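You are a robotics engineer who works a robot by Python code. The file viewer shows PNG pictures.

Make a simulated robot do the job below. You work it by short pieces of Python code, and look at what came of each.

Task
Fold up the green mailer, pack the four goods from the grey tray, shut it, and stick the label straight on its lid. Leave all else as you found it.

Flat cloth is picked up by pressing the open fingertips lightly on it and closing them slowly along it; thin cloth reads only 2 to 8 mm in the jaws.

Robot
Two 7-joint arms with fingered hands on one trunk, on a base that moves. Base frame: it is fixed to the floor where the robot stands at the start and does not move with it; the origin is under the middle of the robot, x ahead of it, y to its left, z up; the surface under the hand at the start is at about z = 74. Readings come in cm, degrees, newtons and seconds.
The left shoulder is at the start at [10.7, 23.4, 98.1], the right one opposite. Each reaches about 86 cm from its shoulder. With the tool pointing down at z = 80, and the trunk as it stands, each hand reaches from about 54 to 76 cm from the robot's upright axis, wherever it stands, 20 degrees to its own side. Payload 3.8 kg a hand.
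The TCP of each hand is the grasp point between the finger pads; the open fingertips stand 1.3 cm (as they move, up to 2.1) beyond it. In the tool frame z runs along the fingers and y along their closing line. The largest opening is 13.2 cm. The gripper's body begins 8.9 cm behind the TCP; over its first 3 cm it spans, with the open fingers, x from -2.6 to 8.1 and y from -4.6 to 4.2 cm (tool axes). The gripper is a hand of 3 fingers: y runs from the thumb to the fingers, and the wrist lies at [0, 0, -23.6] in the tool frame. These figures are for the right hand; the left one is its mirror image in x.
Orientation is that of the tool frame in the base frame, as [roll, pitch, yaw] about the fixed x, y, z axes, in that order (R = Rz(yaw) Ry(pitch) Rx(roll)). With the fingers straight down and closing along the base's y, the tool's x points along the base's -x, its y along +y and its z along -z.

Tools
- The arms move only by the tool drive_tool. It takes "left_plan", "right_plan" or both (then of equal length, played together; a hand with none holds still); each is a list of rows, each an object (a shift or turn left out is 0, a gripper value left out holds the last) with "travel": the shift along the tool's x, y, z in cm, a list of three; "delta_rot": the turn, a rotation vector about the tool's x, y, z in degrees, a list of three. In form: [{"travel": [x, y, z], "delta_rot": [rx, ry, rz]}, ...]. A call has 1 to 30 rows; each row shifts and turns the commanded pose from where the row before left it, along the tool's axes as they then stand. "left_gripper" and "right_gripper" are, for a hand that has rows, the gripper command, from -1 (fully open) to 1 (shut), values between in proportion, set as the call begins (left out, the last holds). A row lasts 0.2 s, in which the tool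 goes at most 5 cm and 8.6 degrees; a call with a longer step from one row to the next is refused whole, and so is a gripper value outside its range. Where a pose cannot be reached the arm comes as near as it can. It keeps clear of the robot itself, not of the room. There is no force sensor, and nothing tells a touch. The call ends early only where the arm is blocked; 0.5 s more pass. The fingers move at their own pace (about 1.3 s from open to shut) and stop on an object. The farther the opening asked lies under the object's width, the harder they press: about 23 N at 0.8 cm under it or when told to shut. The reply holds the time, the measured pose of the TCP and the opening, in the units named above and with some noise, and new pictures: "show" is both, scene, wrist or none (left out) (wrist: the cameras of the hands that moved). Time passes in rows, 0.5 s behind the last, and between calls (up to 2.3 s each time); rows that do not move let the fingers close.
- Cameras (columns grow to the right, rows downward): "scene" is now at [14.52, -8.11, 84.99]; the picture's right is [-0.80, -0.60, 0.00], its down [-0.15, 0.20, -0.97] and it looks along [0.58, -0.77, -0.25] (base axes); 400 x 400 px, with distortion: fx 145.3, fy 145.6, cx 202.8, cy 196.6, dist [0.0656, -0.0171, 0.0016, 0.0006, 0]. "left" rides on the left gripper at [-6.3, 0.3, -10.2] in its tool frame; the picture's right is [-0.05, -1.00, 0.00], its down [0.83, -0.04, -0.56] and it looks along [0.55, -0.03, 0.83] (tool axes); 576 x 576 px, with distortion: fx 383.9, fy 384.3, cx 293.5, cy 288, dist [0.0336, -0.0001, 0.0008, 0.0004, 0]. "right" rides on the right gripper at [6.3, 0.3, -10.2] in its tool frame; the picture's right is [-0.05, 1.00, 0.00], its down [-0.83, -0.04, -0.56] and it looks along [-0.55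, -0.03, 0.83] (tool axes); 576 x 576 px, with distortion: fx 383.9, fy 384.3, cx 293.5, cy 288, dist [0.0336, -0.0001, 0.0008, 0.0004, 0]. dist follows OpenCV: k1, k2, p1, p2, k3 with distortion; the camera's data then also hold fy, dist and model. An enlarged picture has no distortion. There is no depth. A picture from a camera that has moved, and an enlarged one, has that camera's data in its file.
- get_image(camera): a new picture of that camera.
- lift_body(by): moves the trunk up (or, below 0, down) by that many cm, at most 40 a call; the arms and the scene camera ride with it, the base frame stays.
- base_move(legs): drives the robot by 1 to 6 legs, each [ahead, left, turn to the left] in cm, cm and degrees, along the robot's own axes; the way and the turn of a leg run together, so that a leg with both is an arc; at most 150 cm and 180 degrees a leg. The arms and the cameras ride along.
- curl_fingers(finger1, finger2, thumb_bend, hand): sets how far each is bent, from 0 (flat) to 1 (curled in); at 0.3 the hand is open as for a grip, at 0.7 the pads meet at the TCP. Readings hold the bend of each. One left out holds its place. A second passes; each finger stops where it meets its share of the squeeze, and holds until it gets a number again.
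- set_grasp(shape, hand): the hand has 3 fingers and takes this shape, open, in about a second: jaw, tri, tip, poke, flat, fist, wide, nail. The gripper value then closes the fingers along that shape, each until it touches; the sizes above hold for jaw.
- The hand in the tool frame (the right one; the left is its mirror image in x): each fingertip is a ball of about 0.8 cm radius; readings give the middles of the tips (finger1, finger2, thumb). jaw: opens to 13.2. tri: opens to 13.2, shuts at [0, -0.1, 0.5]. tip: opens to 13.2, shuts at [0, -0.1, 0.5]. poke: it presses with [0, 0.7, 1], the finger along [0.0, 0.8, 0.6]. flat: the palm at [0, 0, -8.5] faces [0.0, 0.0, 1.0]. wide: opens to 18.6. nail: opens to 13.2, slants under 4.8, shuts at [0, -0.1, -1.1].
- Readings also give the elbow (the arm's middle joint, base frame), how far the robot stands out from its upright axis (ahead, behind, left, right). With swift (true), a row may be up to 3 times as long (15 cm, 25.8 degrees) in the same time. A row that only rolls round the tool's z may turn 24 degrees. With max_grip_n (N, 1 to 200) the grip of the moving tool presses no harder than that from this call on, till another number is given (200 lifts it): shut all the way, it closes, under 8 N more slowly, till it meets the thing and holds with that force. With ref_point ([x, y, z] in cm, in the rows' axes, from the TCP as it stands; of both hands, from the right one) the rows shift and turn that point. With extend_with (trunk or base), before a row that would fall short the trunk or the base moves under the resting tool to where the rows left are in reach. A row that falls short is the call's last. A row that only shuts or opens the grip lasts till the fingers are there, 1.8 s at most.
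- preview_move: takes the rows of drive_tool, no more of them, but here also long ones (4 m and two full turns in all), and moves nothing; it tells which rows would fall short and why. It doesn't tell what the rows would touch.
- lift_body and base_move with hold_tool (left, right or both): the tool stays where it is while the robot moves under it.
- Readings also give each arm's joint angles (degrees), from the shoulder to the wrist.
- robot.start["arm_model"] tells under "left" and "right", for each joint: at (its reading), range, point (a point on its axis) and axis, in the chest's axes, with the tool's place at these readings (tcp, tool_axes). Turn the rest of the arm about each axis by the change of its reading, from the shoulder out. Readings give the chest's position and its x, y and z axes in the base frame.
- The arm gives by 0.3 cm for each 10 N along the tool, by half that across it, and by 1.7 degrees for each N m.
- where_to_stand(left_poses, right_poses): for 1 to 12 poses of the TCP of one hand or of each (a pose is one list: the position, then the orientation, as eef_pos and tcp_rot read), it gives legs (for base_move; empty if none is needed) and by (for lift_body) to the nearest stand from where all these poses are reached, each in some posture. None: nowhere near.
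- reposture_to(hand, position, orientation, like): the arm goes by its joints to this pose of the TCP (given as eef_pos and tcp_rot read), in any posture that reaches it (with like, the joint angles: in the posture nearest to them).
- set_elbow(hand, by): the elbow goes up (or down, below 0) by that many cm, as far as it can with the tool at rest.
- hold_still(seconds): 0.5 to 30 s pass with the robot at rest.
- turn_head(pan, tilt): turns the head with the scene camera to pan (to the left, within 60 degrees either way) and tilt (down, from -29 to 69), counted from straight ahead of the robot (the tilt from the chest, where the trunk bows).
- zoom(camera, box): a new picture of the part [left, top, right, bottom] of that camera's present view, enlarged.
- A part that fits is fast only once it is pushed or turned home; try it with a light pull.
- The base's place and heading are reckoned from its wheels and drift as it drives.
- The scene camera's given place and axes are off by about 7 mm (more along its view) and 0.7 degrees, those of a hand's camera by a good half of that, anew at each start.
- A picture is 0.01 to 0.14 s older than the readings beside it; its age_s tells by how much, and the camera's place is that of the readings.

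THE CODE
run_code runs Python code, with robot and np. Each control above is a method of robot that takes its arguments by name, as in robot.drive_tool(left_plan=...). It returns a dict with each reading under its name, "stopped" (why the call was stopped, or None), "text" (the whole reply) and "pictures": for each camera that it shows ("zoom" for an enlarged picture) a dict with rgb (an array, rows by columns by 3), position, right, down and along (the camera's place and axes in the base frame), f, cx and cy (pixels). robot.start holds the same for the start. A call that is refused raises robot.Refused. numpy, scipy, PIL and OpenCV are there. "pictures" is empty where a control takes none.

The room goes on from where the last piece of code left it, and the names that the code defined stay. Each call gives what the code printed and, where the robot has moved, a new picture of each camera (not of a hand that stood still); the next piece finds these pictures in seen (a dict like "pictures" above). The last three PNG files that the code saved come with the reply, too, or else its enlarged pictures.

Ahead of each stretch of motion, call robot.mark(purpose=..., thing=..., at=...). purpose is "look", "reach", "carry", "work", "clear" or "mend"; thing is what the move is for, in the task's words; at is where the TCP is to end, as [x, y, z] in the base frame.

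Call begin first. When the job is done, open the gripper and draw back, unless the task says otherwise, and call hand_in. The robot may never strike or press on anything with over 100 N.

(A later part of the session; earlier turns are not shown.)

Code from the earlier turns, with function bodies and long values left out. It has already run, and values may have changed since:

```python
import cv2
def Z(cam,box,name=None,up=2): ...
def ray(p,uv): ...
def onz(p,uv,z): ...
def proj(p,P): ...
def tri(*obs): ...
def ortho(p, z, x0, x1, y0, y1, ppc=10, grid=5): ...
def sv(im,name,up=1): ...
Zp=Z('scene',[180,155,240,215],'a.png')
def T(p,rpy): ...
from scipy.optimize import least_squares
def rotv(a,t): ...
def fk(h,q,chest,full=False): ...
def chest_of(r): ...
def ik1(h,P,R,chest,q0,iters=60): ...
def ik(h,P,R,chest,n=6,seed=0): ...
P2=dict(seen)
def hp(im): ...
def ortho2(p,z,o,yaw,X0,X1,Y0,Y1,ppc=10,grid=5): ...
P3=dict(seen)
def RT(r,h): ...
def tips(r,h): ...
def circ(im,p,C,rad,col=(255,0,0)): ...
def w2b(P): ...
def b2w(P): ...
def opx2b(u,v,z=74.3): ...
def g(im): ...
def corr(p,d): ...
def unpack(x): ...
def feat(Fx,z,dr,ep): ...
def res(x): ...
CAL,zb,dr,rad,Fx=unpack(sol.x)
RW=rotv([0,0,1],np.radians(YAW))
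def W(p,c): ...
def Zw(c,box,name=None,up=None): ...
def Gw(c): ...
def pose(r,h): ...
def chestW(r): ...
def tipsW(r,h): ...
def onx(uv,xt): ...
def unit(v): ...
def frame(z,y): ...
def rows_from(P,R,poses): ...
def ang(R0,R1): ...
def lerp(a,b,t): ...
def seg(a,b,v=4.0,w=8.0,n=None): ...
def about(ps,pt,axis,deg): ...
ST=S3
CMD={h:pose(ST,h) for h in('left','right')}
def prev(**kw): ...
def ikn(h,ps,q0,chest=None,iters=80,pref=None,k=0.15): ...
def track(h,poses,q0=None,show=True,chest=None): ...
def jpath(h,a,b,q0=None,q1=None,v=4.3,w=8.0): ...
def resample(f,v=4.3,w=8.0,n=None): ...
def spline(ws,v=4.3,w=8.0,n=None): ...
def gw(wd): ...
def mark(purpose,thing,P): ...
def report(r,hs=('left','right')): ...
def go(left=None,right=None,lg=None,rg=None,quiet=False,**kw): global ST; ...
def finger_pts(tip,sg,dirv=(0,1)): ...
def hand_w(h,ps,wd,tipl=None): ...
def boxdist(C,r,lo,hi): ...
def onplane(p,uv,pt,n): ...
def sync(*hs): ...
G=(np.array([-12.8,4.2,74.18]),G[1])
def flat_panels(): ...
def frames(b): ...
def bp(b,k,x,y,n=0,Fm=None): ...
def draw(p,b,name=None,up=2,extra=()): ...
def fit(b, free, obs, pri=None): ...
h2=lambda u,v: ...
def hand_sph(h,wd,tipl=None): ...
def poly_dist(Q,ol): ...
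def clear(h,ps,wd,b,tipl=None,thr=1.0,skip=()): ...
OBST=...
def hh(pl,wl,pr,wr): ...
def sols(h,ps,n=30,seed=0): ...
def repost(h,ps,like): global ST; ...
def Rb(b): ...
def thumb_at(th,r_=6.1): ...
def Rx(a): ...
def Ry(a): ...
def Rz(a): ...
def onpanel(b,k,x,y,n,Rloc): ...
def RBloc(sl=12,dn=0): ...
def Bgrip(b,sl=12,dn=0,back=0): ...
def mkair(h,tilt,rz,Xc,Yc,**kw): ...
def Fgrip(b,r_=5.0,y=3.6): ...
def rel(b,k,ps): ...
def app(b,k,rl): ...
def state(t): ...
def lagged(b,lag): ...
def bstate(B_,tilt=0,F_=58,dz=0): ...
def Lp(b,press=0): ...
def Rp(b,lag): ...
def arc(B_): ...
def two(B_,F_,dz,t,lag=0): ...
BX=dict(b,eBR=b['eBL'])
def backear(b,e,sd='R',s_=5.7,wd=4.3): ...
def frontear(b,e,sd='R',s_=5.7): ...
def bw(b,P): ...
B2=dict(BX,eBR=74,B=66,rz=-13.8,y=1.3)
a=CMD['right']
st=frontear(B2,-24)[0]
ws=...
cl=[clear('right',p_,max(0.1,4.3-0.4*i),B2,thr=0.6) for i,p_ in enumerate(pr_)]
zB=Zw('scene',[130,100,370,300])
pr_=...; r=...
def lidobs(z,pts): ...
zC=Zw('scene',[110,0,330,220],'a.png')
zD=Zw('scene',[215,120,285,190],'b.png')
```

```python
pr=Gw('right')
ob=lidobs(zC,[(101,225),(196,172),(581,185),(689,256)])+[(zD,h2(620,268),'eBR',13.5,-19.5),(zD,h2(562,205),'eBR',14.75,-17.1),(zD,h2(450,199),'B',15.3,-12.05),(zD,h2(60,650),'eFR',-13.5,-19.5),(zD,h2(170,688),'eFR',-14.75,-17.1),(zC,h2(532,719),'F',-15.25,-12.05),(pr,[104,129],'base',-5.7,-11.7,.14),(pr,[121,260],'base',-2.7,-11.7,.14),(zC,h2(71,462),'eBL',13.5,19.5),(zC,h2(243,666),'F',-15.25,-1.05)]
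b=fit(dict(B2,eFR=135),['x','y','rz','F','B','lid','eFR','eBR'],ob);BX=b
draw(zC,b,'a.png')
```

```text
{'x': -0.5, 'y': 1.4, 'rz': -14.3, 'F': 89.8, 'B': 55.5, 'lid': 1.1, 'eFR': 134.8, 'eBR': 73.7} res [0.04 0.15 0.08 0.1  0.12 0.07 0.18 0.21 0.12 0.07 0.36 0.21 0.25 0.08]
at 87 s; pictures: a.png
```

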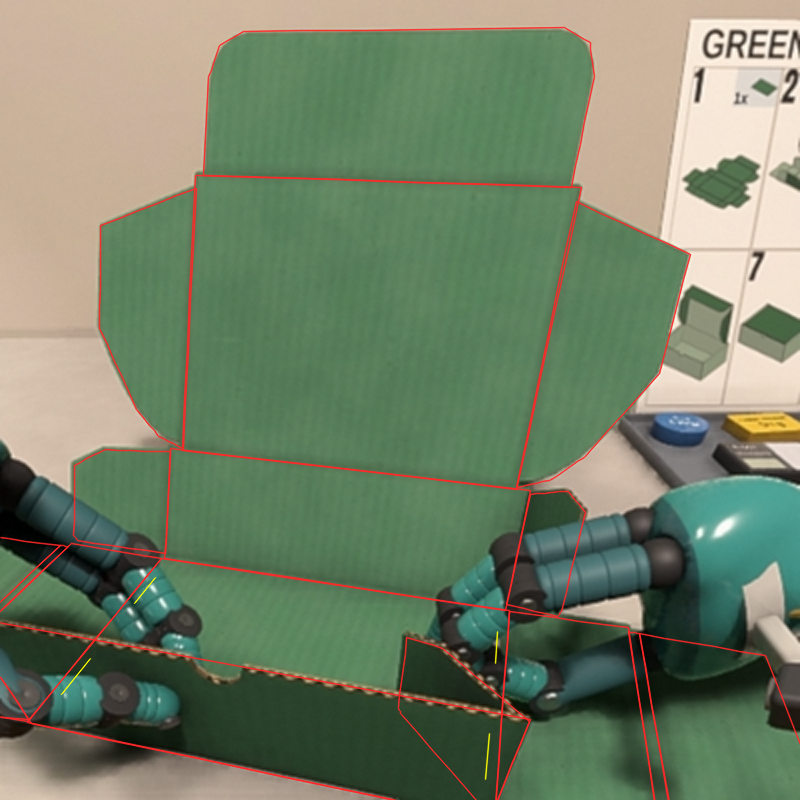

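```python
sync('right')
def sidetool(b,al,sd='R'):
    sg=-1 if sd=='R' else 1;a=np.radians(al)
    return Rb(b)@frame([0,-sg*np.cos(a),-np.sin(a)],[0,-sg*np.sin(a),np.cos(a)])
def sidepush(b,o,h_,X,al,wd=6,sd='R',r_=5.0,n=-1.0):
    sg=-1 if sd=='R' else 1
    bb=dict(b);bb['o'+sd]=o;bb['s'+sd]=h_;bb['i'+sd]=h_
    T=bp(bb,'i'+sd,X,sg*(20.3+r_),n);R=sidetool(b,al,sd)
    return (T-R@np.array([0,wd/2+0.75,0.45]),R),bb
def edge_gap(h,ps,wd):
    C,r_,n=hand_w(h,ps,wd);dx=(-10.55-0.026*C[:,1])-C[:,0];dz=np.maximum(C[:,2]-74,71.3-C[:,2])
    d=np.where((dx>0)&(dz>0),np.hypot(dx,dz),np.maximum(dx,dz))-r_;return round(float(d.min()),1),n[d.argmin()]
B3=dict(BX,eFR=72)
under=sidepush(B3,0,0,-6.7,3,n=-2.2)[0]
a=CMD['right'];R3=sidetool(B3,3)
ws=[a,(bw(B3,[-1.8,-16,5.2]),lerp(a,under,0.2)[1]),(bw(B3,[-4.5,-24,6.6]),lerp(a,under,0.6)[1]),(bw(B3,[-7.5,-30.5,3]),lerp(a,under,0.9)[1]),(bw(B3,[-8,-31,-3.5]),R3),(bw(B3,[-7.4,-29,-5.9]),R3),under]
pr0=spline(ws,v=4)
for i,p_ in enumerate(pr0): print(rel(B3,'base',p_)[0],clear('right',p_,min(6,1.5*(i+1)),B3,thr=0.8,skip=('eFR',)),edge_gap('right',p_,6))
S1=[(0,0,-6.7,3),(10,0,-6.7,3),(21,3,-6.7,3),(32,7,-6.7,5),(43,12,-6.7,10),(53,16,-6.5,16),(62,20,-5.5,23),(71,24,-4.5,30),(80,28,-3.5,37),(87,31,-3,43)]
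pr1=[sidepush(B3,*q)[0] for q in S1]
for q,p_ in zip(S1,pr1): print(q,rel(B3,'base',p_)[0],clear('right',p_,6,sidepush(B3,*q)[1],thr=0.8),edge_gap('right',p_,6),hh(CMD['left'],0,p_,6)[0])
print(max(np.linalg.norm(a[0]-c[0]) for a,c in zip(pr1,pr1[1:])))
rr=prev(right=pr0+pr1)
```

```text
[ -1.78 -12.63   4.57] {} (0.1, 'thdist')
[ -1.82 -16.29   5.25] {} (0.7, 'thprox')
[ -2.71 -19.8    6.03] {} (1.0, 'thprox')
[ -4.16 -23.17   6.57] {} (1.5, 'thprox')
[ -5.57 -26.54   6.07] {} (2.6, 'thdist')
[ -6.96 -29.53   4.38] {} (3.9, 'thdist')
[ -7.75 -30.76   1.12] {} (4.6, 'plug')
[ -7.99 -30.99  -2.58] {} (4.1, 'f2dist')
[ -7.55 -29.53  -5.72] {} (3.1, 'f2dist')
[ -6.7  -25.95  -5.92] {'iR': (0.2, 'f2mid-'), 'table': (0.7, 'f2dist')} (1.3, 'f2dist')
(0, 0, -6.7, 3) [ -6.7  -25.95  -4.72] {'iR': (-0.9, 'f2mid-'), 'table': (0.7, 'f2dist')} (1.3, 'f2dist') 26.4
(10, 0, -6.7, 3) [ -6.7  -25.92  -2.45] {'iR': (-0.6, 'f2mid-')} (1.7, 'f2dist') 26.0
(21, 3, -6.7, 3) [ -6.7  -25.31   0.56] {'iR': (-0.0, 'f2dist-')} (2.1, 'plug') 25.2
(32, 7, -6.7, 5) [ -6.7  -24.01   3.51] {'iR': (-0.0, 'f2dist-')} (2.1, 'thdist') 23.8
(43, 12, -6.7, 10) [ -6.7  -22.02   6.14] {'iR': (-0.0, 'f2dist-')} (2.6, 'thdist') 21.9
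(53, 16, -6.5, 16) [ -6.5  -19.85   7.89] {'iR': (-0.0, 'f2dist-')} (3.7, 'thdist') 19.9
(62, 20, -5.5, 23) [ -5.5  -17.66   8.96] {'iR': (0.0, 'f1dist-')} (4.5, 'thdist') 17.7
(71, 24, -4.5, 30) [ -4.5  -15.35   9.43] {'iR': (0.0, 'f1dist-')} (5.1, 'thdist') 15.4
(80, 28, -3.5, 37) [ -3.5  -13.09   9.33] {'eFR': (0.6, 'thdist-'), 'oR': (0.7, 'thdist-'), 'iR': (0.0, 'f1dist-')} (5.2, 'thdist') 13.1
(87, 31, -3, 43) [ -3.   -11.5    8.91] {'eFR': (-0.8, 'thdist-'), 'oR': (0.3, 'thdist-'), 'iR': (0.0, 'f2dist-')} (5.1, 'thdist') 11.3
3.299622668404396
every row is in reach
right fingertips at the last pose, as now bent (base frame): [[32.0, -50.0, 83.0], [34.0, -51.2, 83.0], [32.8, -50.9, 82.9]]
at 87 s; pictures: scene
```

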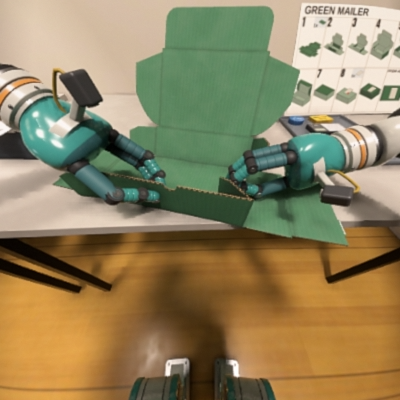

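```python
pr0=[(p+[0,0,0.7*(i<4)],R) for i,(p,R) in enumerate(pr0)]
mark('reach','green mailer right side wall',under[0])
r=go(right=pr0,rg=gw(6))
zB=Zw('scene',[170,100,400,330]);draw(zB,B3,'c.png')
if r['right_width']>5.5:
    mark('work','green mailer right side wall',pr1[-1][0])
    r=go(right=pr1[1:6]);report(r,['left'])
    zA=Zw('scene',[150,50,390,290]);draw(zA,sidepush(B3,*S1[5])[1],'a.png')
```

```text
right tcp [-13.39 -21.88  68.08] err [ 0.02  0.22 -0.05] aerr [ 0.1  0.3 -0.2] w 5.95 q [   3   25    4   78  117  -84 -114]
t 89.2 stopped None chest [-41.32  -1.18 113.76]
right tcp [-11.87 -16.16  81.93] err [-0.15  0.09 -0.01] aerr [ 0.  -0.  -0.4] w 5.95 q [ -3  35   2 121 102 -64 -75]
t 90.7 stopped None chest [-41.32  -1.2  113.76]
left tcp [-7.63  6.44 78.94] err [ 0.06 -0.22  0.46] aerr [-0.5 -0.3  0.1] w 0.02 q [ 40  55 -38 116  91 -63  32]
t 90.7 stopped None chest [-41.32  -1.2  113.76]
at 91 s; pictures: scene, right, c.png, a.png
```

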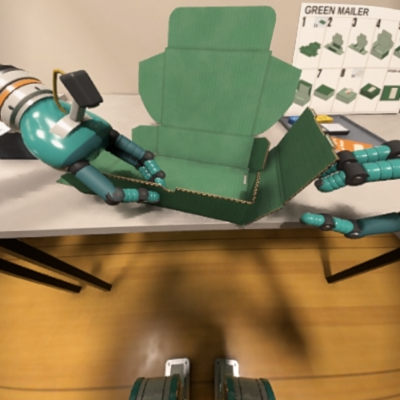

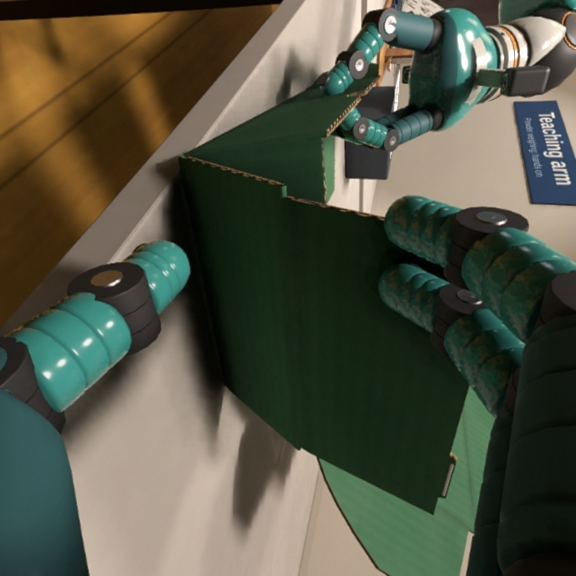

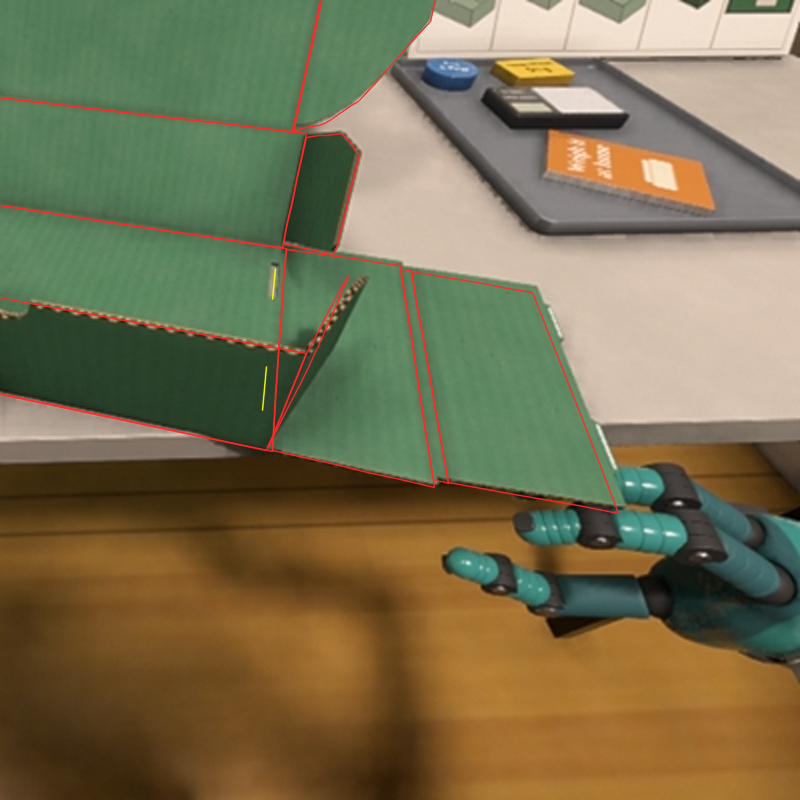

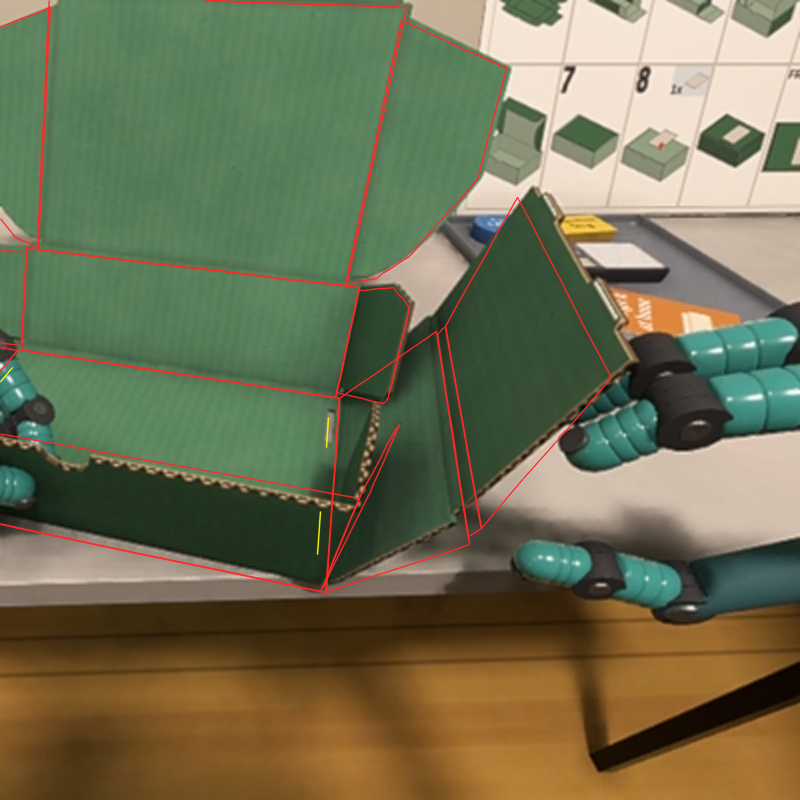

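```python
pr=W(seen['right'],'right');pl=Gw('left')
ob=[(zA,h2(634,357),'iR',-7.35,-27.45),(zA,h2(536,188),'iR',7.35,-27.45),(zA,h2(455,521),'oR',-8.05,-19.65),(zA,h2(437,316),'oR',8.05,-19.65),(zA,h2(327,582),'base',-7.95,-12.2),(zA,h2(352,508),'F',-15.25,-12.05),(zA,h2(93,459),'F',-15.25,-1.05),(zA,h2(377,404),'eFR',-13.5,-19.5),(zA,h2(412,304),'eBR',13.5,-19.5),(zA,h2(510,68),'fR',27.95,-17.6),(zA,h2(331,412),'base',5.7,-11.7,.14),
(pr,[434,513],'iR',7.35,-27.45,-.14),(pr,[301,450],'oR',8.05,-19.65,-.14),(pr,[285,185],'oR',-8.05,-19.65),(pr,[181,154],'base',-7.95,-12.2),(pl,[226,515],'base',-5.7,11.7,.14)][:-1]
def fit2(b,free,obs,tie={},pri=None):
    def mk(v):
        bb=dict(b);bb.update(zip(free,[float(x) for x in v]))
        for k,k2 in tie.items(): bb[k]=bb[k2]
        return bb
    def rs(v):
        bb=mk(v);Fm=frames(bb);o=[]
        for ob in obs:
            p,uv,k=ob[:3];o+=list(np.cross(ray(p,uv)[0],bp(bb,k,*ob[3:5],ob[5] if len(ob)>5 else 0,Fm)-p['position']))
        return np.array(o+[(bb[k]-b[k])*(pri or {}).get(k,0.002) for k in free])
    so=least_squares(rs,[b[k] for k in free]);bb=mk(so.x)
    print({k:round(bb[k],1) for k in free},'res',np.linalg.norm(so.fun[:3*len(obs)].reshape(-1,3),axis=1));return bb
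b=fit2(sidepush(B3,*S1[5])[1],['x','y','z','rx','ry','rz','F','B','eFR','eBR','oR','sR'],ob,{'iR':'sR'})
draw(zA,b,'a.png');draw(pr,b,'b.png',1.5);draw(pl,b,'c.png',1.5)
```

```text
{'x': -0.1, 'y': 1.1, 'z': 74.0, 'rx': -1.0, 'ry': 0.3, 'rz': -15.4, 'F': 82.6, 'B': 55.1, 'eFR': 83.4, 'eBR': 73.8, 'oR': 60.0, 'sR': 7.4} res [0.07 0.1  0.18 0.32 0.25 0.15 0.19 0.09 0.13 0.08 0.2  0.07 0.17 0.18 0.26]
at 91 s; pictures: a.png, b.png, c.png
```

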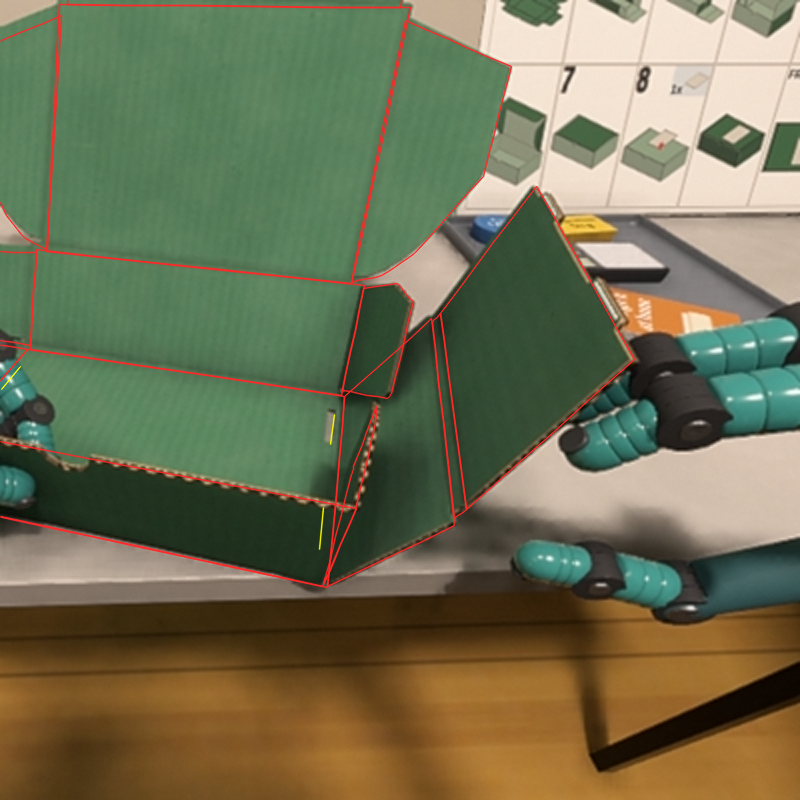

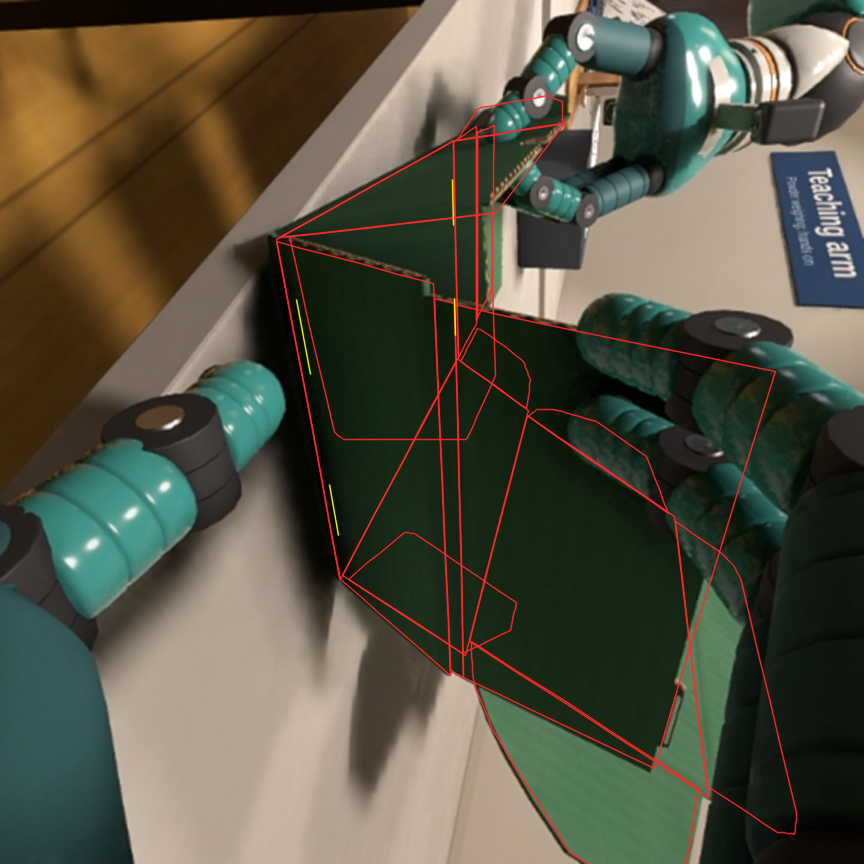

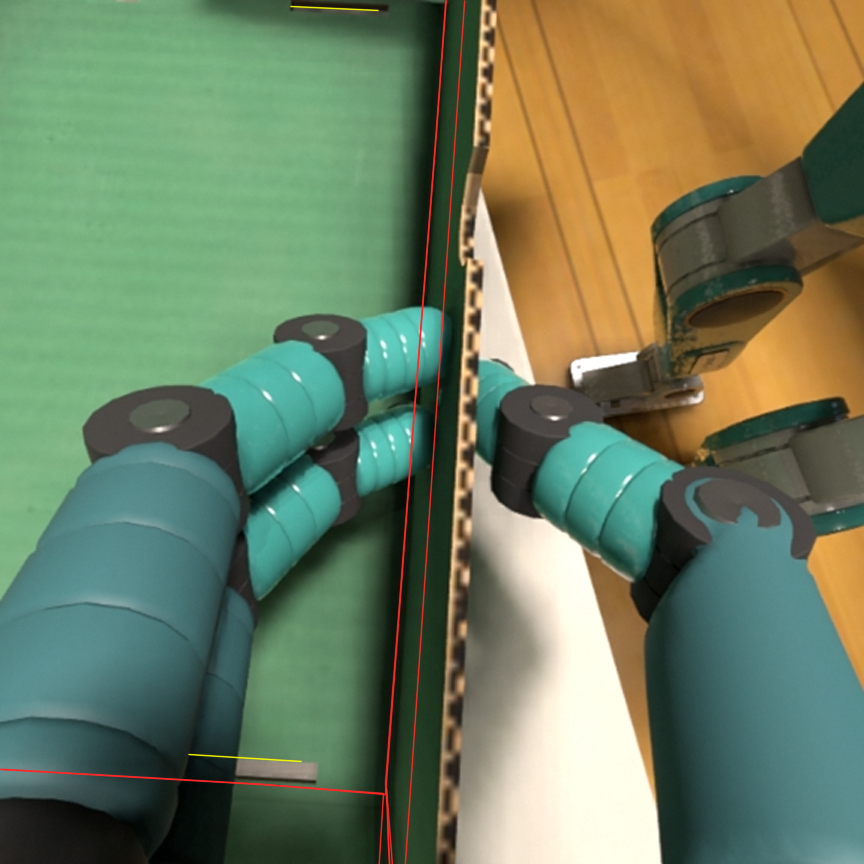

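```python
B4=dict(b,z=74.15,rx=0,ry=0,F=90,x=-0.15,y=1.2,rz=-15.0)
S2_=[(70,8,-5.6,22),(80,9,-4.6,28),(90,11,-3.8,33),(90,19,-3.2,38),(90,26,-3,42),(90,31,-3,45)]
pr1=[sidepush(B4,*q)[0] for q in S2_]
for q,p_ in zip(S2_,pr1): print(q,rel(B4,'base',p_)[0],clear('right',p_,6,sidepush(B4,*q)[1],thr=0.8),hh(CMD['left'],0,p_,6)[0])
Ld=CMD['left'][0]+0.75*Rb(B4)[:,0]
r=go(right=[CMD['right']]+pr1,left=[((CMD['left'][0]+Ld)/2,CMD['left'][1]),(Ld,CMD['left'][1])])
zA=Zw('scene',[130,40,350,260],'b.png');draw(zA,sidepush(B4,*S2_[-1])[1],'a.png')
```

```text
(70, 8, -5.6, 22) [ -5.6  -18.12   9.15] {'iR': (-0.0, 'f2dist-')} 18.3
(80, 9, -4.6, 28) [ -4.6  -16.04   9.88] {'iR': (-0.0, 'f1dist-')} 16.4
(90, 11, -3.8, 33) [ -3.8  -13.65  10.1 ] {'iR': (0.0, 'f2dist-')} 14.3
(90, 19, -3.2, 38) [ -3.2  -12.46   9.84] {'iR': (0.0, 'f1dist-')} 13.0
(90, 26, -3, 42) [ -3.   -11.53   9.31] {'eFR': (0.2, 'thdist-'), 'oR': (0.6, 'thdist-'), 'iR': (0.0, 'f1dist-')} 11.7
(90, 31, -3, 45) [ -3.   -10.99   8.8 ] {'eFR': (-0.2, 'thdist-'), 'oR': (0.2, 'thdist-'), 'iR': (0.0, 'f1dist-')} 10.8
left tcp [-6.89  6.34 79.  ] err [ 0.08 -0.12  0.52] aerr [-0.7 -0.1  0.2] w 0.02 q [ 41  55 -38 115  92 -64  32]
right tcp [-5.83 -8.59 82.84] err [ 0.07  0.05 -0.11] aerr [ 0.2  0.3 -0.2] w 5.97 q [ 28  41 -19 130  64 -74 -23]
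t 92.5 stopped None chest [-41.35  -1.18 113.83]
at 92 s; pictures: scene, right, left, b.png, a.png
```

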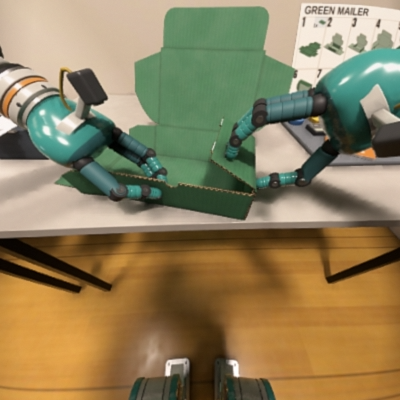

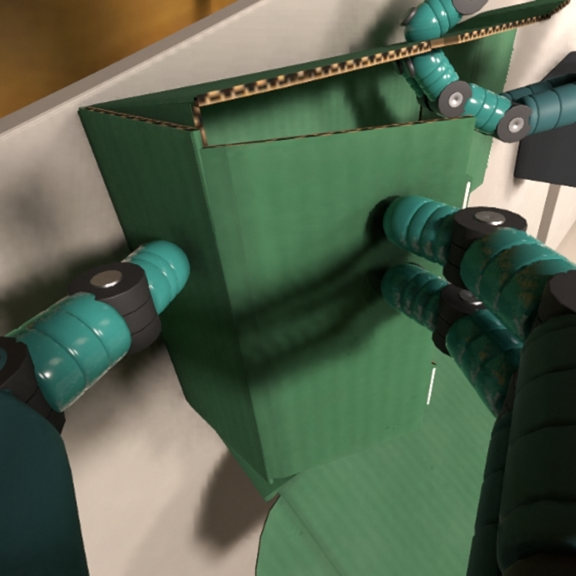

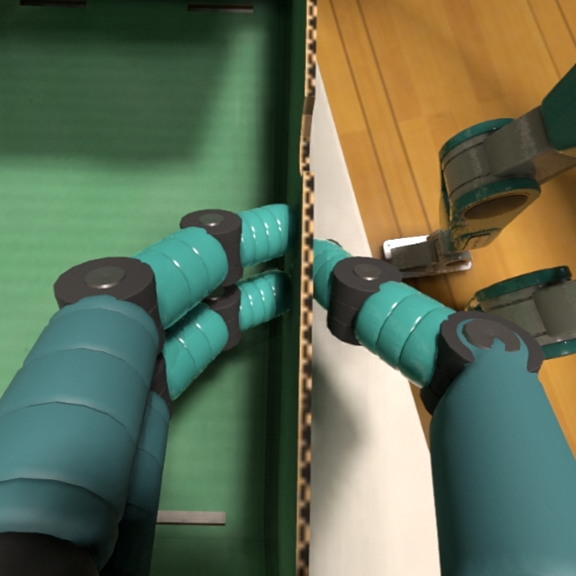

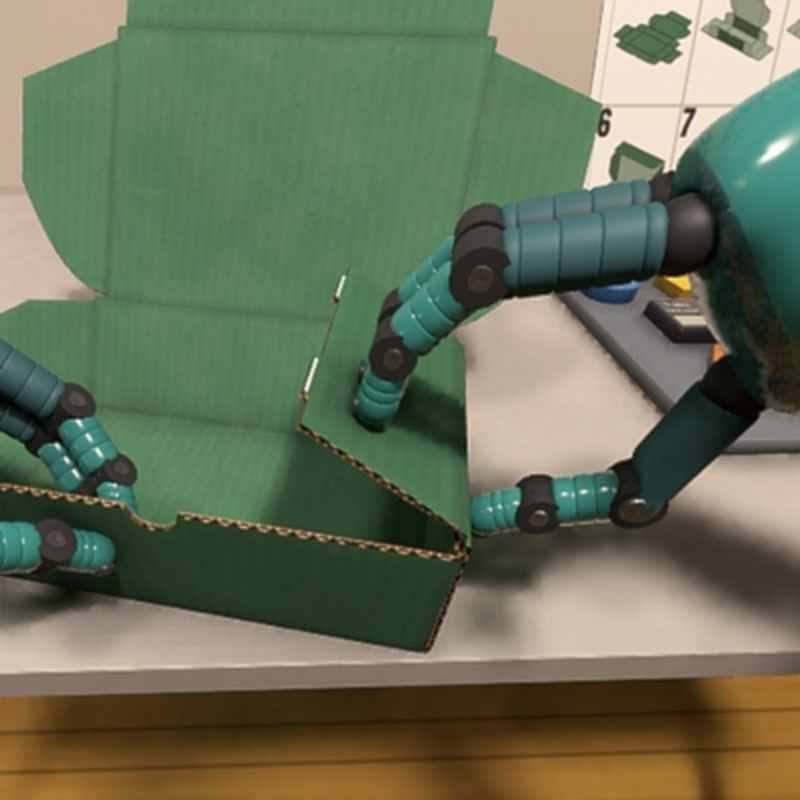

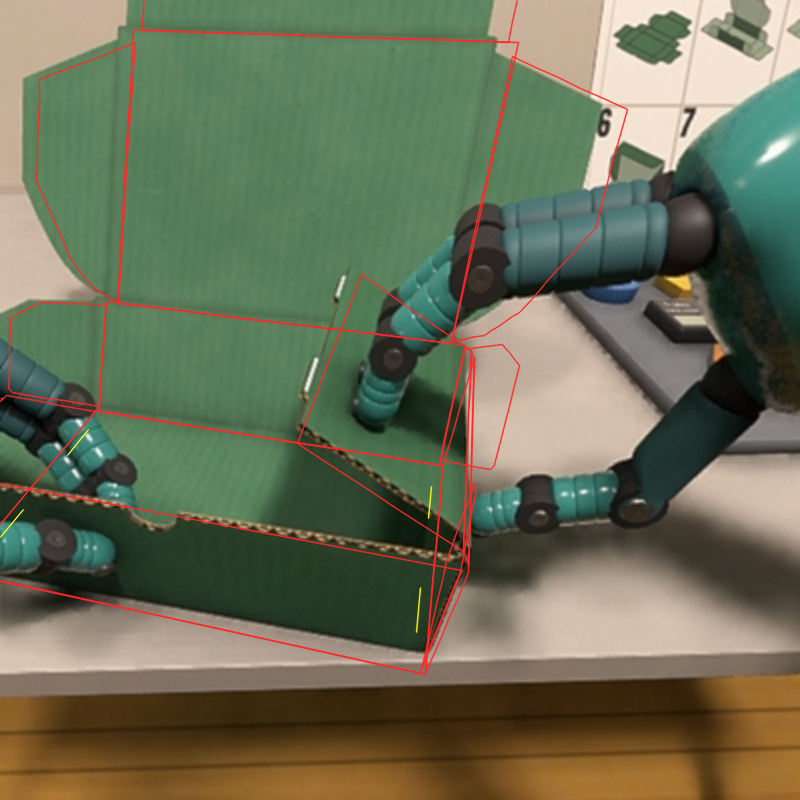

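```python
def W0(p,c):
    q=corr(p,CAL[c]);Rr=Rz(dr[2]);O0=np.array([40.7,-45.1,0.])
    q['position']=b2w((q['position']-O0)@Rr.T+O0+[dr[0],dr[1],0])
    for k in('right','down','along'): q[k]=(Rr@q[k])@RW
    return q
a1=W0(Zp,'scene');a2=W0(P2['scene'],'scene');a3=W(P3['scene'],'scene')
sv(np.hstack([cv2.resize(P2['scene']['rgb'][205:265,180:240],None,fx=10,fy=10,interpolation=cv2.INTER_CUBIC),cv2.resize(P3['scene']['rgb'][100:160,0:80],None,fx=10,fy=10,interpolation=cv2.INTER_CUBIC)]),'a.png')
for nm,u1,u2 in(('FL',(168,229),(193.6,234.8)),('FR',(559,236),(220.6,237.2)),('BL',(281,184),(201,219)),('BR',(585,191),(222.6,220.6))): print(nm,tri((a1,h2(*u1)),(a2,u2)))
print(onz(a1,[h2(120,543),h2(655,569)],74))
pr=W(seen['right'],'right')
ob=[(zA,h2(300,427),'iR',-7.35,-27.45),(zA,h2(349,267),'iR',7.35,-27.45),(zA,h2(427,651),'base',-7.95,-12.2),(zA,h2(461,557),'F',-15.25,-12.05),(zA,h2(176,515),'F',-15.25,-1.05),(zA,h2(602,104),'fR',27.95,-17.6),(zA,h2(23,79),'fL',27.95,17.6),(zA,h2(120,26),'lid',30.75,11.3),(pr,[81,110],'base',-7.95,-12.2),(pr,[268,499],'oR',8.05,-19.65,-.14),(pr,[474,119],'iR',-7.35,-27.45,-.14)]
b=fit2(sidepush(B4,*S2_[-1])[1],['x','y','rz','F','B','oR','sR'],ob,{'iR':'sR'});BX=b
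print(rel(BX,'F',pose(ST,'left')))
```

```text
FL (array([ 5.52, 46.14, 81.55]), array([0.02, 0.02]))
FR (array([ 5.66, 38.43, 81.56]), array([0.07, 0.07]))
BL (array([16.41, 46.  , 81.76]), array([0.07, 0.07]))
BR (array([16.62, 38.38, 81.69]), array([0.09, 0.09]))
[[ 9.31 48.35 74.  ]
 [ 9.34 36.17 74.  ]]
{'x': 0.5, 'y': 1.3, 'rz': -12.8, 'F': 85.7, 'B': 55.3, 'oR': 89.2, 'sR': 32.1} res [0.21 0.26 0.15 0.1  0.15 0.08 0.12 0.15 0.29 0.48 0.19]
(array([-12.82,   3.29,  -0.05]), array([[ 0.72,  0.04,  0.7 ],
       [ 0.7 , -0.02, -0.72],
       [-0.01,  1.  , -0.04]]))
at 92 s; pictures: a.png
```

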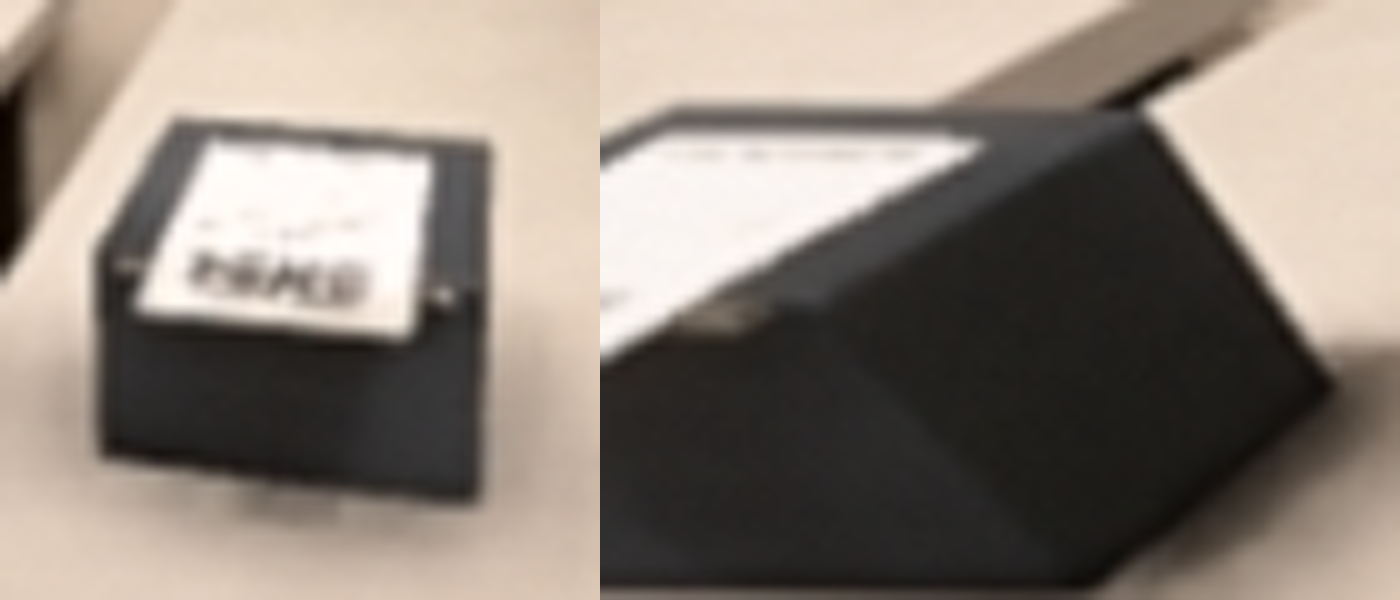

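```python
OBST[3]=('printer',[9.2,36,74],[22,48.6,81.9]);OBST.append(('label',[5.4,38.2,81.2],[16.7,46.3,81.9]))
sync('right')
back=[(90,21,-3,41),(84,13,-3,35),(72,9,-2.5,30),(58,7,-2,25),(44,6,-1.5,21)]
prA=[sidepush(BX,*q)[0] for q in back]
BX=dict(BX,oR=45,sR=8,iR=8,eFR=80,eBR=80)
f0=bp(BX,'base',-7.95,0);rl=(np.array([-12.85,3.29,0]),G[1])
def st_(t,dz,F_): return mkair(dz,0,BX['rz']+(16.5-BX['rz'])*t,f0[0]*(1-t)-8.7*t,f0[1]*(1-t)-6.5*t,F=F_)
sts=[st_(0,0.3,87),st_(0.07,0.6,88),st_(0.2,0.7,89),st_(0.36,0.7,90),st_(0.53,0.7,90),st_(0.7,0.7,90),st_(0.85,0.6,90),st_(0.96,0.4,90),st_(1,0.15,90)]
plB=[app(b,'F',rl) for b in sts];prB=[sidepush(b,40,6,-1.5,21,n=-2.2)[0] for b in sts]
plA=[CMD['left']]*len(prA)
print(max(np.linalg.norm(a[0]-c[0]) for a,c in zip(prB,prB[1:])))
for b,a,c in zip(sts,plB,prB): print(c[0],clear('right',c,6,b,thr=1.5),clear('left',a,0,b,thr=1.5,skip=('F',)))
BN=dict(sts[-1],z=74.15,rz=15,F=78)
def BgripS(b,sd='L',sl=12,back=0,r_=5.7,Y=11.3):
    sg=-1 if sd=='R' else 1;s_,c=np.sin(np.radians(sl)),np.cos(np.radians(sl))
    P,R=onpanel(b,'B',7.95+r_,sg*(Y+back),0,frame([-s_,-sg*c,0],[0,0,-1]));return P,R
for bk in(10,5,0): print(bk,BgripS(BN,back=bk)[0],clear('left',BgripS(BN,back=bk),3.5,BN,thr=2))
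qs=track('left',plB[::4]+[BgripS(BN,back=10),BgripS(BN),BgripS(dict(BN,B=91))])
rr=prev(left=plA+plB,right=prA+prB)
```

```text
2.183025066848043
[ -6.45 -22.73  78.89] {'table': (0.3, 'thdist')} {}
[ -5.63 -23.35  79.19] {'table': (0.6, 'thdist')} {}
[ -4.12 -24.42  79.29] {'table': (0.7, 'thdist')} {}
[ -2.28 -25.59  79.29] {'table': (0.7, 'thdist')} {}
[ -0.37 -26.64  79.29] {'table': (0.7, 'thdist')} {}
[  1.49 -27.5   79.29] {'table': (0.7, 'thdist')} {}
[  3.06 -28.12  79.19] {'table': (0.6, 'thdist'), 'tray': (-0.1, 'thprox')} {}
[  4.18 -28.48  78.99] {'table': (0.4, 'thdist'), 'tray': (-1.0, 'thprox')} {}
[  4.57 -28.6   78.74] {'table': (0.2, 'thdist'), 'tray': (-1.0, 'thprox')} {}
10 [ 4.23 19.23 78.83] {'eBL': (2.0, 'f1dist-'), 'table': (0.8, 'f1prox'), 'label': (0.1, 'wrist')}
5 [ 5.52 14.4  78.83] {'eBL': (1.5, 'f1dist-'), 'table': (0.8, 'f1prox'), 'label': (-1.1, 'wrist')}
0 [ 6.81  9.57 78.83] {'B': (1.6, 'f1dist-'), 'lid': (1.7, 'f2dist-'), 'eBL': (1.0, 'palm+'), 'fL': (1.5, 'cam-'), 'table': (0.8, 'f1prox'), 'label': (1.5, 'wrist')}
[-6.7  6.3 79.3] [ 41  55 -38 116  90 -63  34] e0.0 elb [-23.  46.  96.] wr [-4. 23. 96.]
[-8.2  1.3 79.8] [ 40  51 -42 126  69 -58  65] e0.0 elb [-23.  44.  93.] wr [-9. 18. 96.]
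[-9.6 -3.3 79.2] [ 37  40 -46 131  42 -63  89] e0.0 elb [-25.  40.  89.] wr [-14.  13.  96.]
[ 4.2 19.2 78.8] [ 29  43 -11  74 127 -75  28] e0.0 elb [-28.  43.  90.] wr [ 1. 42. 83.]
[ 6.8  9.6 78.8] [ 34  34 -14  77 117 -67  35] e0.0 elb [-25.  38.  88.] wr [ 4. 33. 83.]
[ 3.6  8.7 79.8] [ 24  33 -10  95 107 -58  10] e0.0 elb [-31.  39.  86.] wr [-2. 31. 85.]
every row is in reach
left fingertips at the last pose, as now bent (base frame): [[31.5, -46.1, 79.8], [31.6, -44.3, 78.2], [30.1, -45.2, 79.1]]
right fingertips at the last pose, as now bent (base frame): [[37.0, -70.9, 82.2], [39.4, -70.7, 82.4], [38.2, -73.8, 75.2]]
at 92 s; pictures: scene
```

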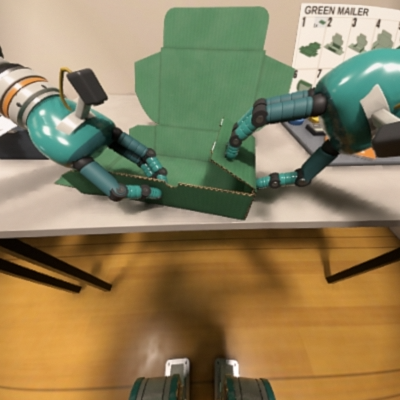

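```python
prA=[sidepush(dict(BX),*q)[0] for q in [(90,21,-3,41),(84,13,-3,36),(72,9,-2.5,32),(58,7,-2,30)]]
def waitR(b): 
    P,R=sidepush(b,45,6,-1.5,30,n=-2.5,r_=6.5)[0];return P+[0,0,1.5],R
prA.append(waitR(BX));prB=[waitR(b) for b in sts];plA=[CMD['left']]*len(prA)
cl=[clear('right',c,6,b,thr=1.0) for b,c in zip(sts,prB)];print(cl)
if not any(cl):
    mark('carry','green mailer',plB[-1][0])
    r=go(left=plA+plB,right=prA+prB)
    zA=Zw('scene',[70,0,370,300],'b.png');draw(zA,sts[-1],'a.png')
```

```text
[{}, {}, {}, {}, {}, {}, {}, {}, {}]
left tcp [-9.78 -3.55 79.4 ] err [-0.15 -0.2   0.2 ] aerr [-0.2 -0.2  0.1] w 0.02 q [ 35  38 -44 132  42 -65  88]
right tcp [  4.81 -29.32  82.83] err [-0.01  0.09  0.26] aerr [-0.4  0.1  0.2] w 6.02 q [  51   48  -12   58  107 -107  -99]
t 95.7 stopped None chest [-41.18  -1.25 113.85]
at 96 s; pictures: scene, right, left, b.png, a.png
```

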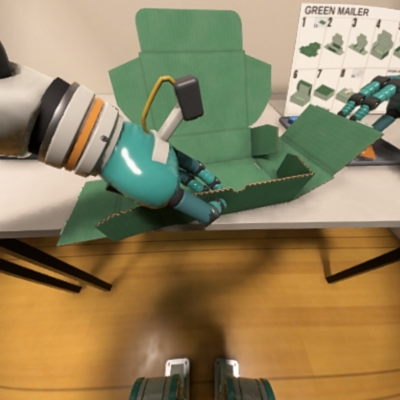

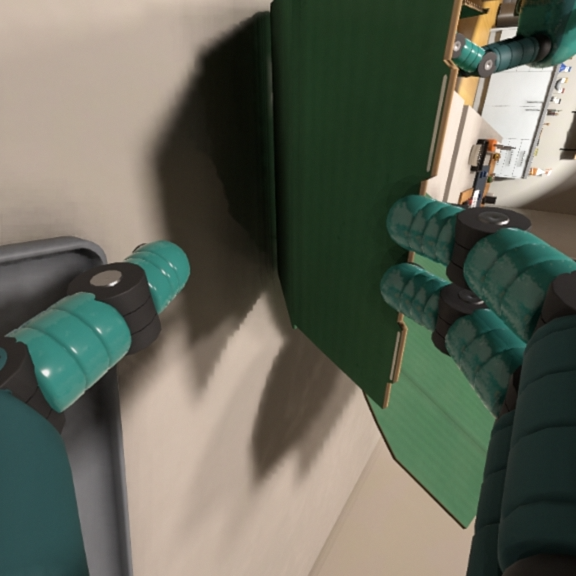

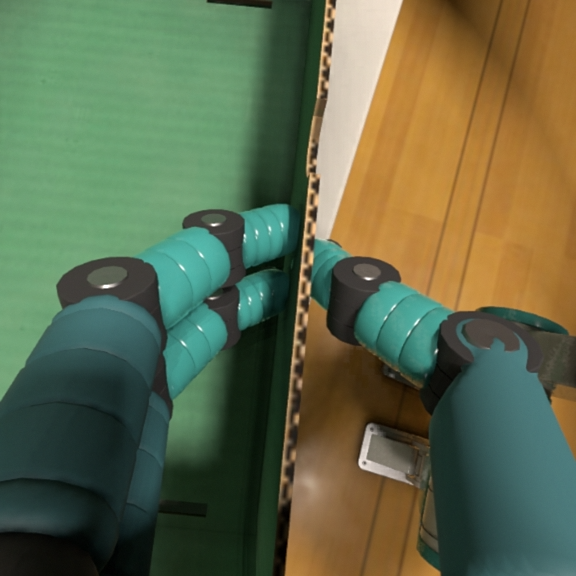

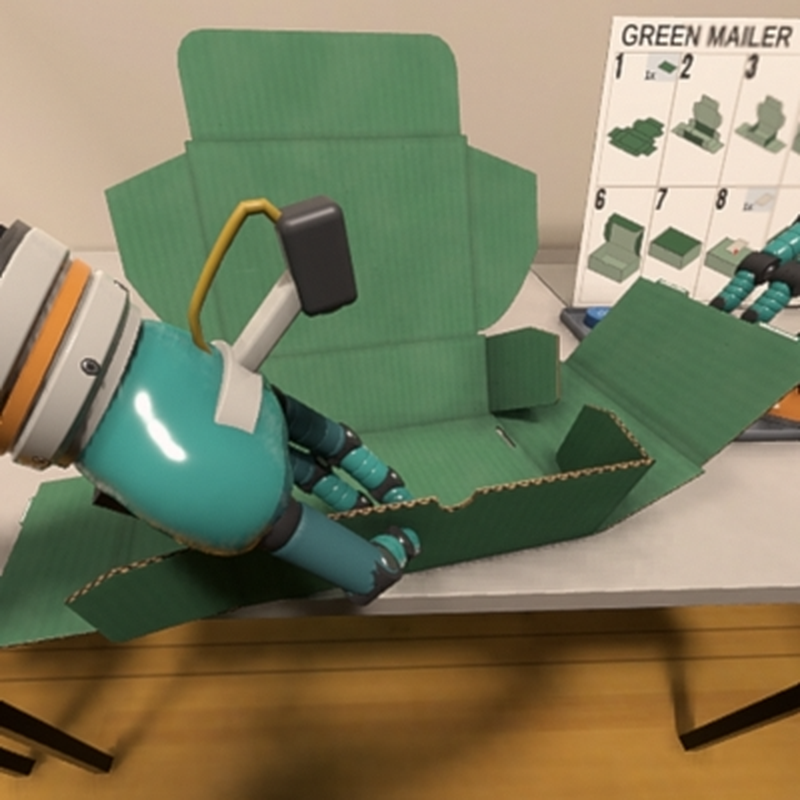

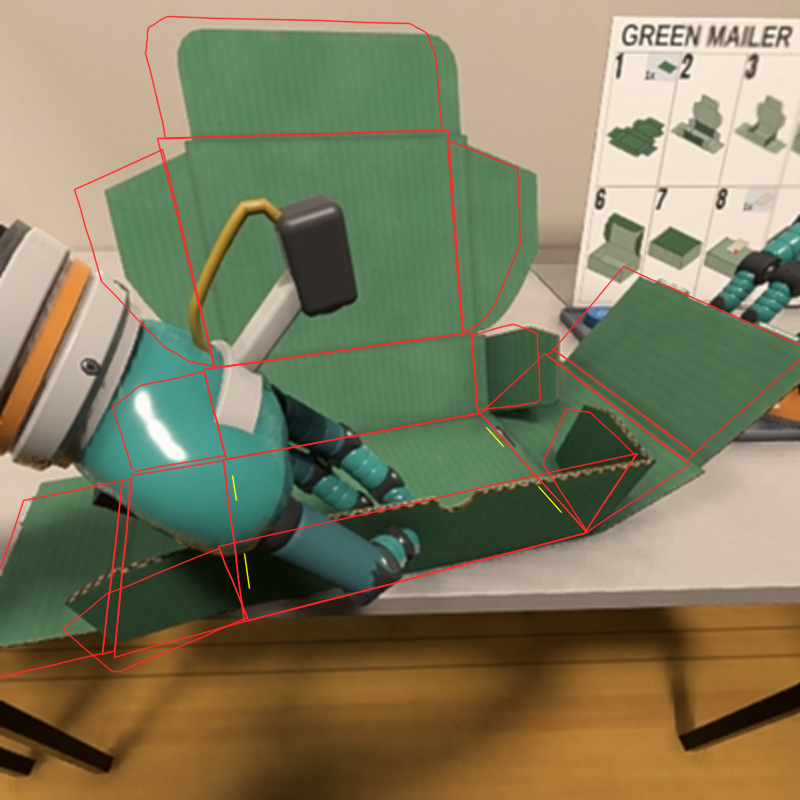

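```python
pr=W(seen['right'],'right');pl=W(seen['left'],'left')
ob=lidobs(zA,[(105,191),(185,141),(467,134),(537,174)])+[(zA,h2(654,460),'F',-15.25,-12.05),(zA,h2(474,492),'F',-15.25,-1.05),(zA,h2(66,602),'eFL',-13.5,19.5),(zA,h2(112,640),'eFL',-8.45,19.4),(zA,h2(40,483),'iL',7.35,27.45),(zA,h2(641,277),'iR',7.35,-27.45),(zA,h2(704,472),'oR',-8.05,-19.65),(zA,h2(560,361),'oR',8.05,-19.65),(zA,h2(558,334),'eBR',13.5,-19.5),(zA,h2(586,406),'eFR',-13.5,-19.5),(zA,h2(497,427),'base',5.7,-11.7,.14),(pr,[385,407],'iR',7.35,-27.45,-.14),(pr,[295,330],'oR',8.05,-19.65,-.14),(pl,[207,510],'base',-5.7,11.7,.14),(pl,[271,5],'base',-5.7,-11.7,.14)]
b=fit2(dict(sts[-1],z=74.15),['x','y','rz','F','B','oR','sR','eFL','eFR','eBR'],ob,{'iR':'sR'});BX=b
draw(zA,b,'a.png')
def BgripL(b,back=0,yaw=8):
    P,R=BgripS(b,'L',12,back);R=frames(b)['B'][0]@Rx(yaw)@frames(b)['B'][0].T@R;return P,R
BN=dict(BX,F=78)
for bk in(10,5,0): print(bk,BgripL(BN,bk)[0],BgripL(BN,bk)[1][:,2],clear('left',BgripL(BN,bk),3.5,BN,thr=2))
sync('left')
a=CMD['left'];pre=BgripL(BN,9.6)
ws=[a,(a[0]+Rb(BX)@[-0.5,3,4.5],a[1]),(bw(BN,[-3,15,11]),lerp(a,pre,0.45)[1]),(bw(BN,[6.5,22,7.5]),lerp(a,pre,0.85)[1]),pre]
pl_=spline(ws,v=3.8)
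for p_ in pl_: print(rel(BN,'base',p_)[0],clear('left',p_,4,BN,thr=1.2))
rr=prev(left=pl_+seg(pre,BgripL(BN),v=3.3))
```

```text
{'x': -0.8, 'y': -4.8, 'rz': 13.4, 'F': 86.8, 'B': 54.5, 'oR': 41.5, 'sR': 9.7, 'eFL': -4.0, 'eFR': 77.9, 'eBR': 73.0} res [0.1  0.12 0.08 0.16 0.35 0.25 0.2  0.4  0.28 0.1  0.35 0.05 0.08 0.37 0.16 0.06 0.12 0.44 0.36]
10 [ 5.21 18.57 78.79] [ 0.21 -0.94 -0.25] {'eBL': (1.9, 'thdist+'), 'table': (1.1, 'f1prox'), 'label': (1.4, 'wrist')}
5 [ 6.37 13.71 78.79] [ 0.21 -0.94 -0.25] {'eBL': (1.5, 'f1dist-'), 'table': (1.1, 'f1prox'), 'label': (0.9, 'wrist')}
0 [ 7.52  8.85 78.79] [ 0.21 -0.94 -0.25] {'B': (1.6, 'thdist+'), 'lid': (1.8, 'f2dist-'), 'eBL': (0.9, 'f1prox-'), 'fL': (1.5, 'cam+'), 'table': (1.1, 'f1prox')}
[-9.03  4.8   8.33] {}
[-8.55  7.34 10.08] {}
[-6.78 10.28 10.64] {}
[-4.66 13.06 10.93] {}
[-2.37 15.71 10.96] {}
[-0.03 18.26 10.43] {}
[ 2.46 20.52  9.47] {}
[ 5.31 22.    8.11] {}
[ 8.34 21.58  6.45] {}
[11.26 20.9   4.64] {'table': (1.0, 'f1prox')}
every row is in reach
left fingertips at the last pose, as now bent (base frame): [[51.9, -38.0, 79.2], [50.6, -37.5, 77.2], [50.1, -37.8, 79.0]]
at 96 s; pictures: scene, a.png
```

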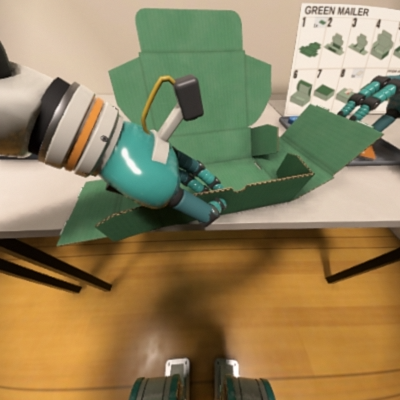

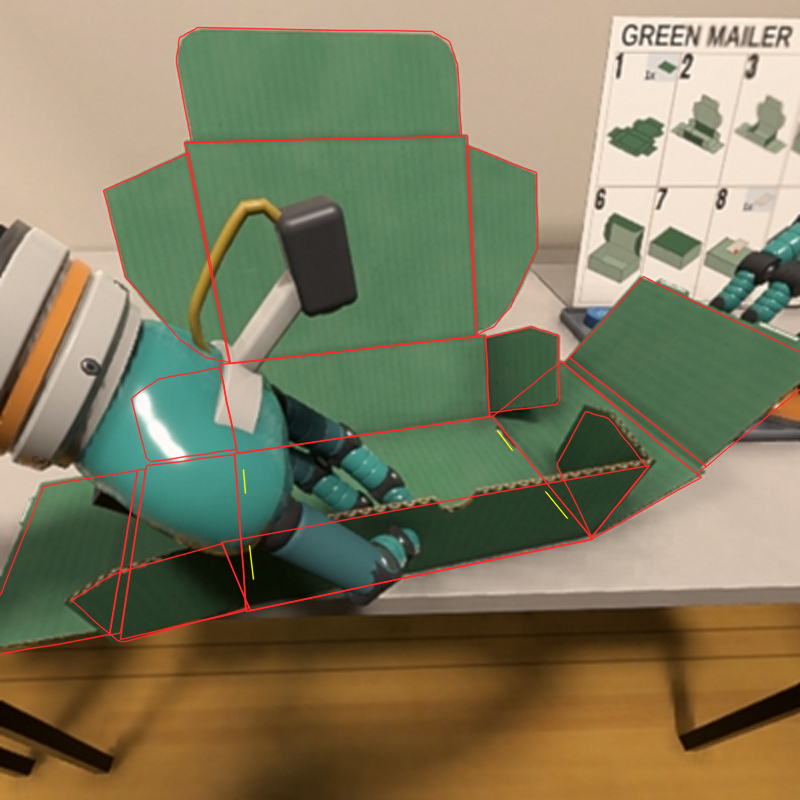

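```python
pre=BgripL(BN,9.6,12);gL=BgripL(BN,0,12)
ws=[a,(a[0]+Rb(BX)@[-0.5,3,4.5],a[1]),(bw(BN,[-3,15,11]),lerp(a,pre,0.45)[1]),(bw(BN,[6.5,22,7.5]),lerp(a,pre,0.85)[1]),pre]
pl_=spline(ws,v=3.8)
print([clear('left',p_,4,BN,thr=1.0) for p_ in pl_+seg(pre,gL,v=3.3)])
mark('clear','green mailer front wall',ws[1][0])
go(left=[a],lg=gw(3.8))
mark('reach','green mailer back wall',gL[0])
r=go(left=pl_)
zA=Zw('scene',[70,0,370,300]);draw(zA,BN,'a.png');draw(Gw('left'),BN,'b.png',1.5)
```

```text
[{}, {}, {}, {}, {}, {}, {}, {}, {}, {}, {}, {}, {'eBL': (0.5, 'f1prox-')}]
left tcp [-9.77 -3.55 79.41] err [ 0.01 -0.01  0.01] aerr [-0.   0.1 -0. ] w 3.67 q [ 35  38 -44 132  42 -65  88]
t 97.1 stopped None chest [-41.18  -1.25 113.85]
left tcp [ 5.4  18.61 78.44] err [ 0.1   0.43 -0.35] aerr [-0.   0.1  0.1] w 3.69 q [ 25  47 -12  85 121 -60  38]
t 99.7 stopped None chest [-41.19  -1.26 113.83]
at 100 s; pictures: scene, left, a.png, b.png
```

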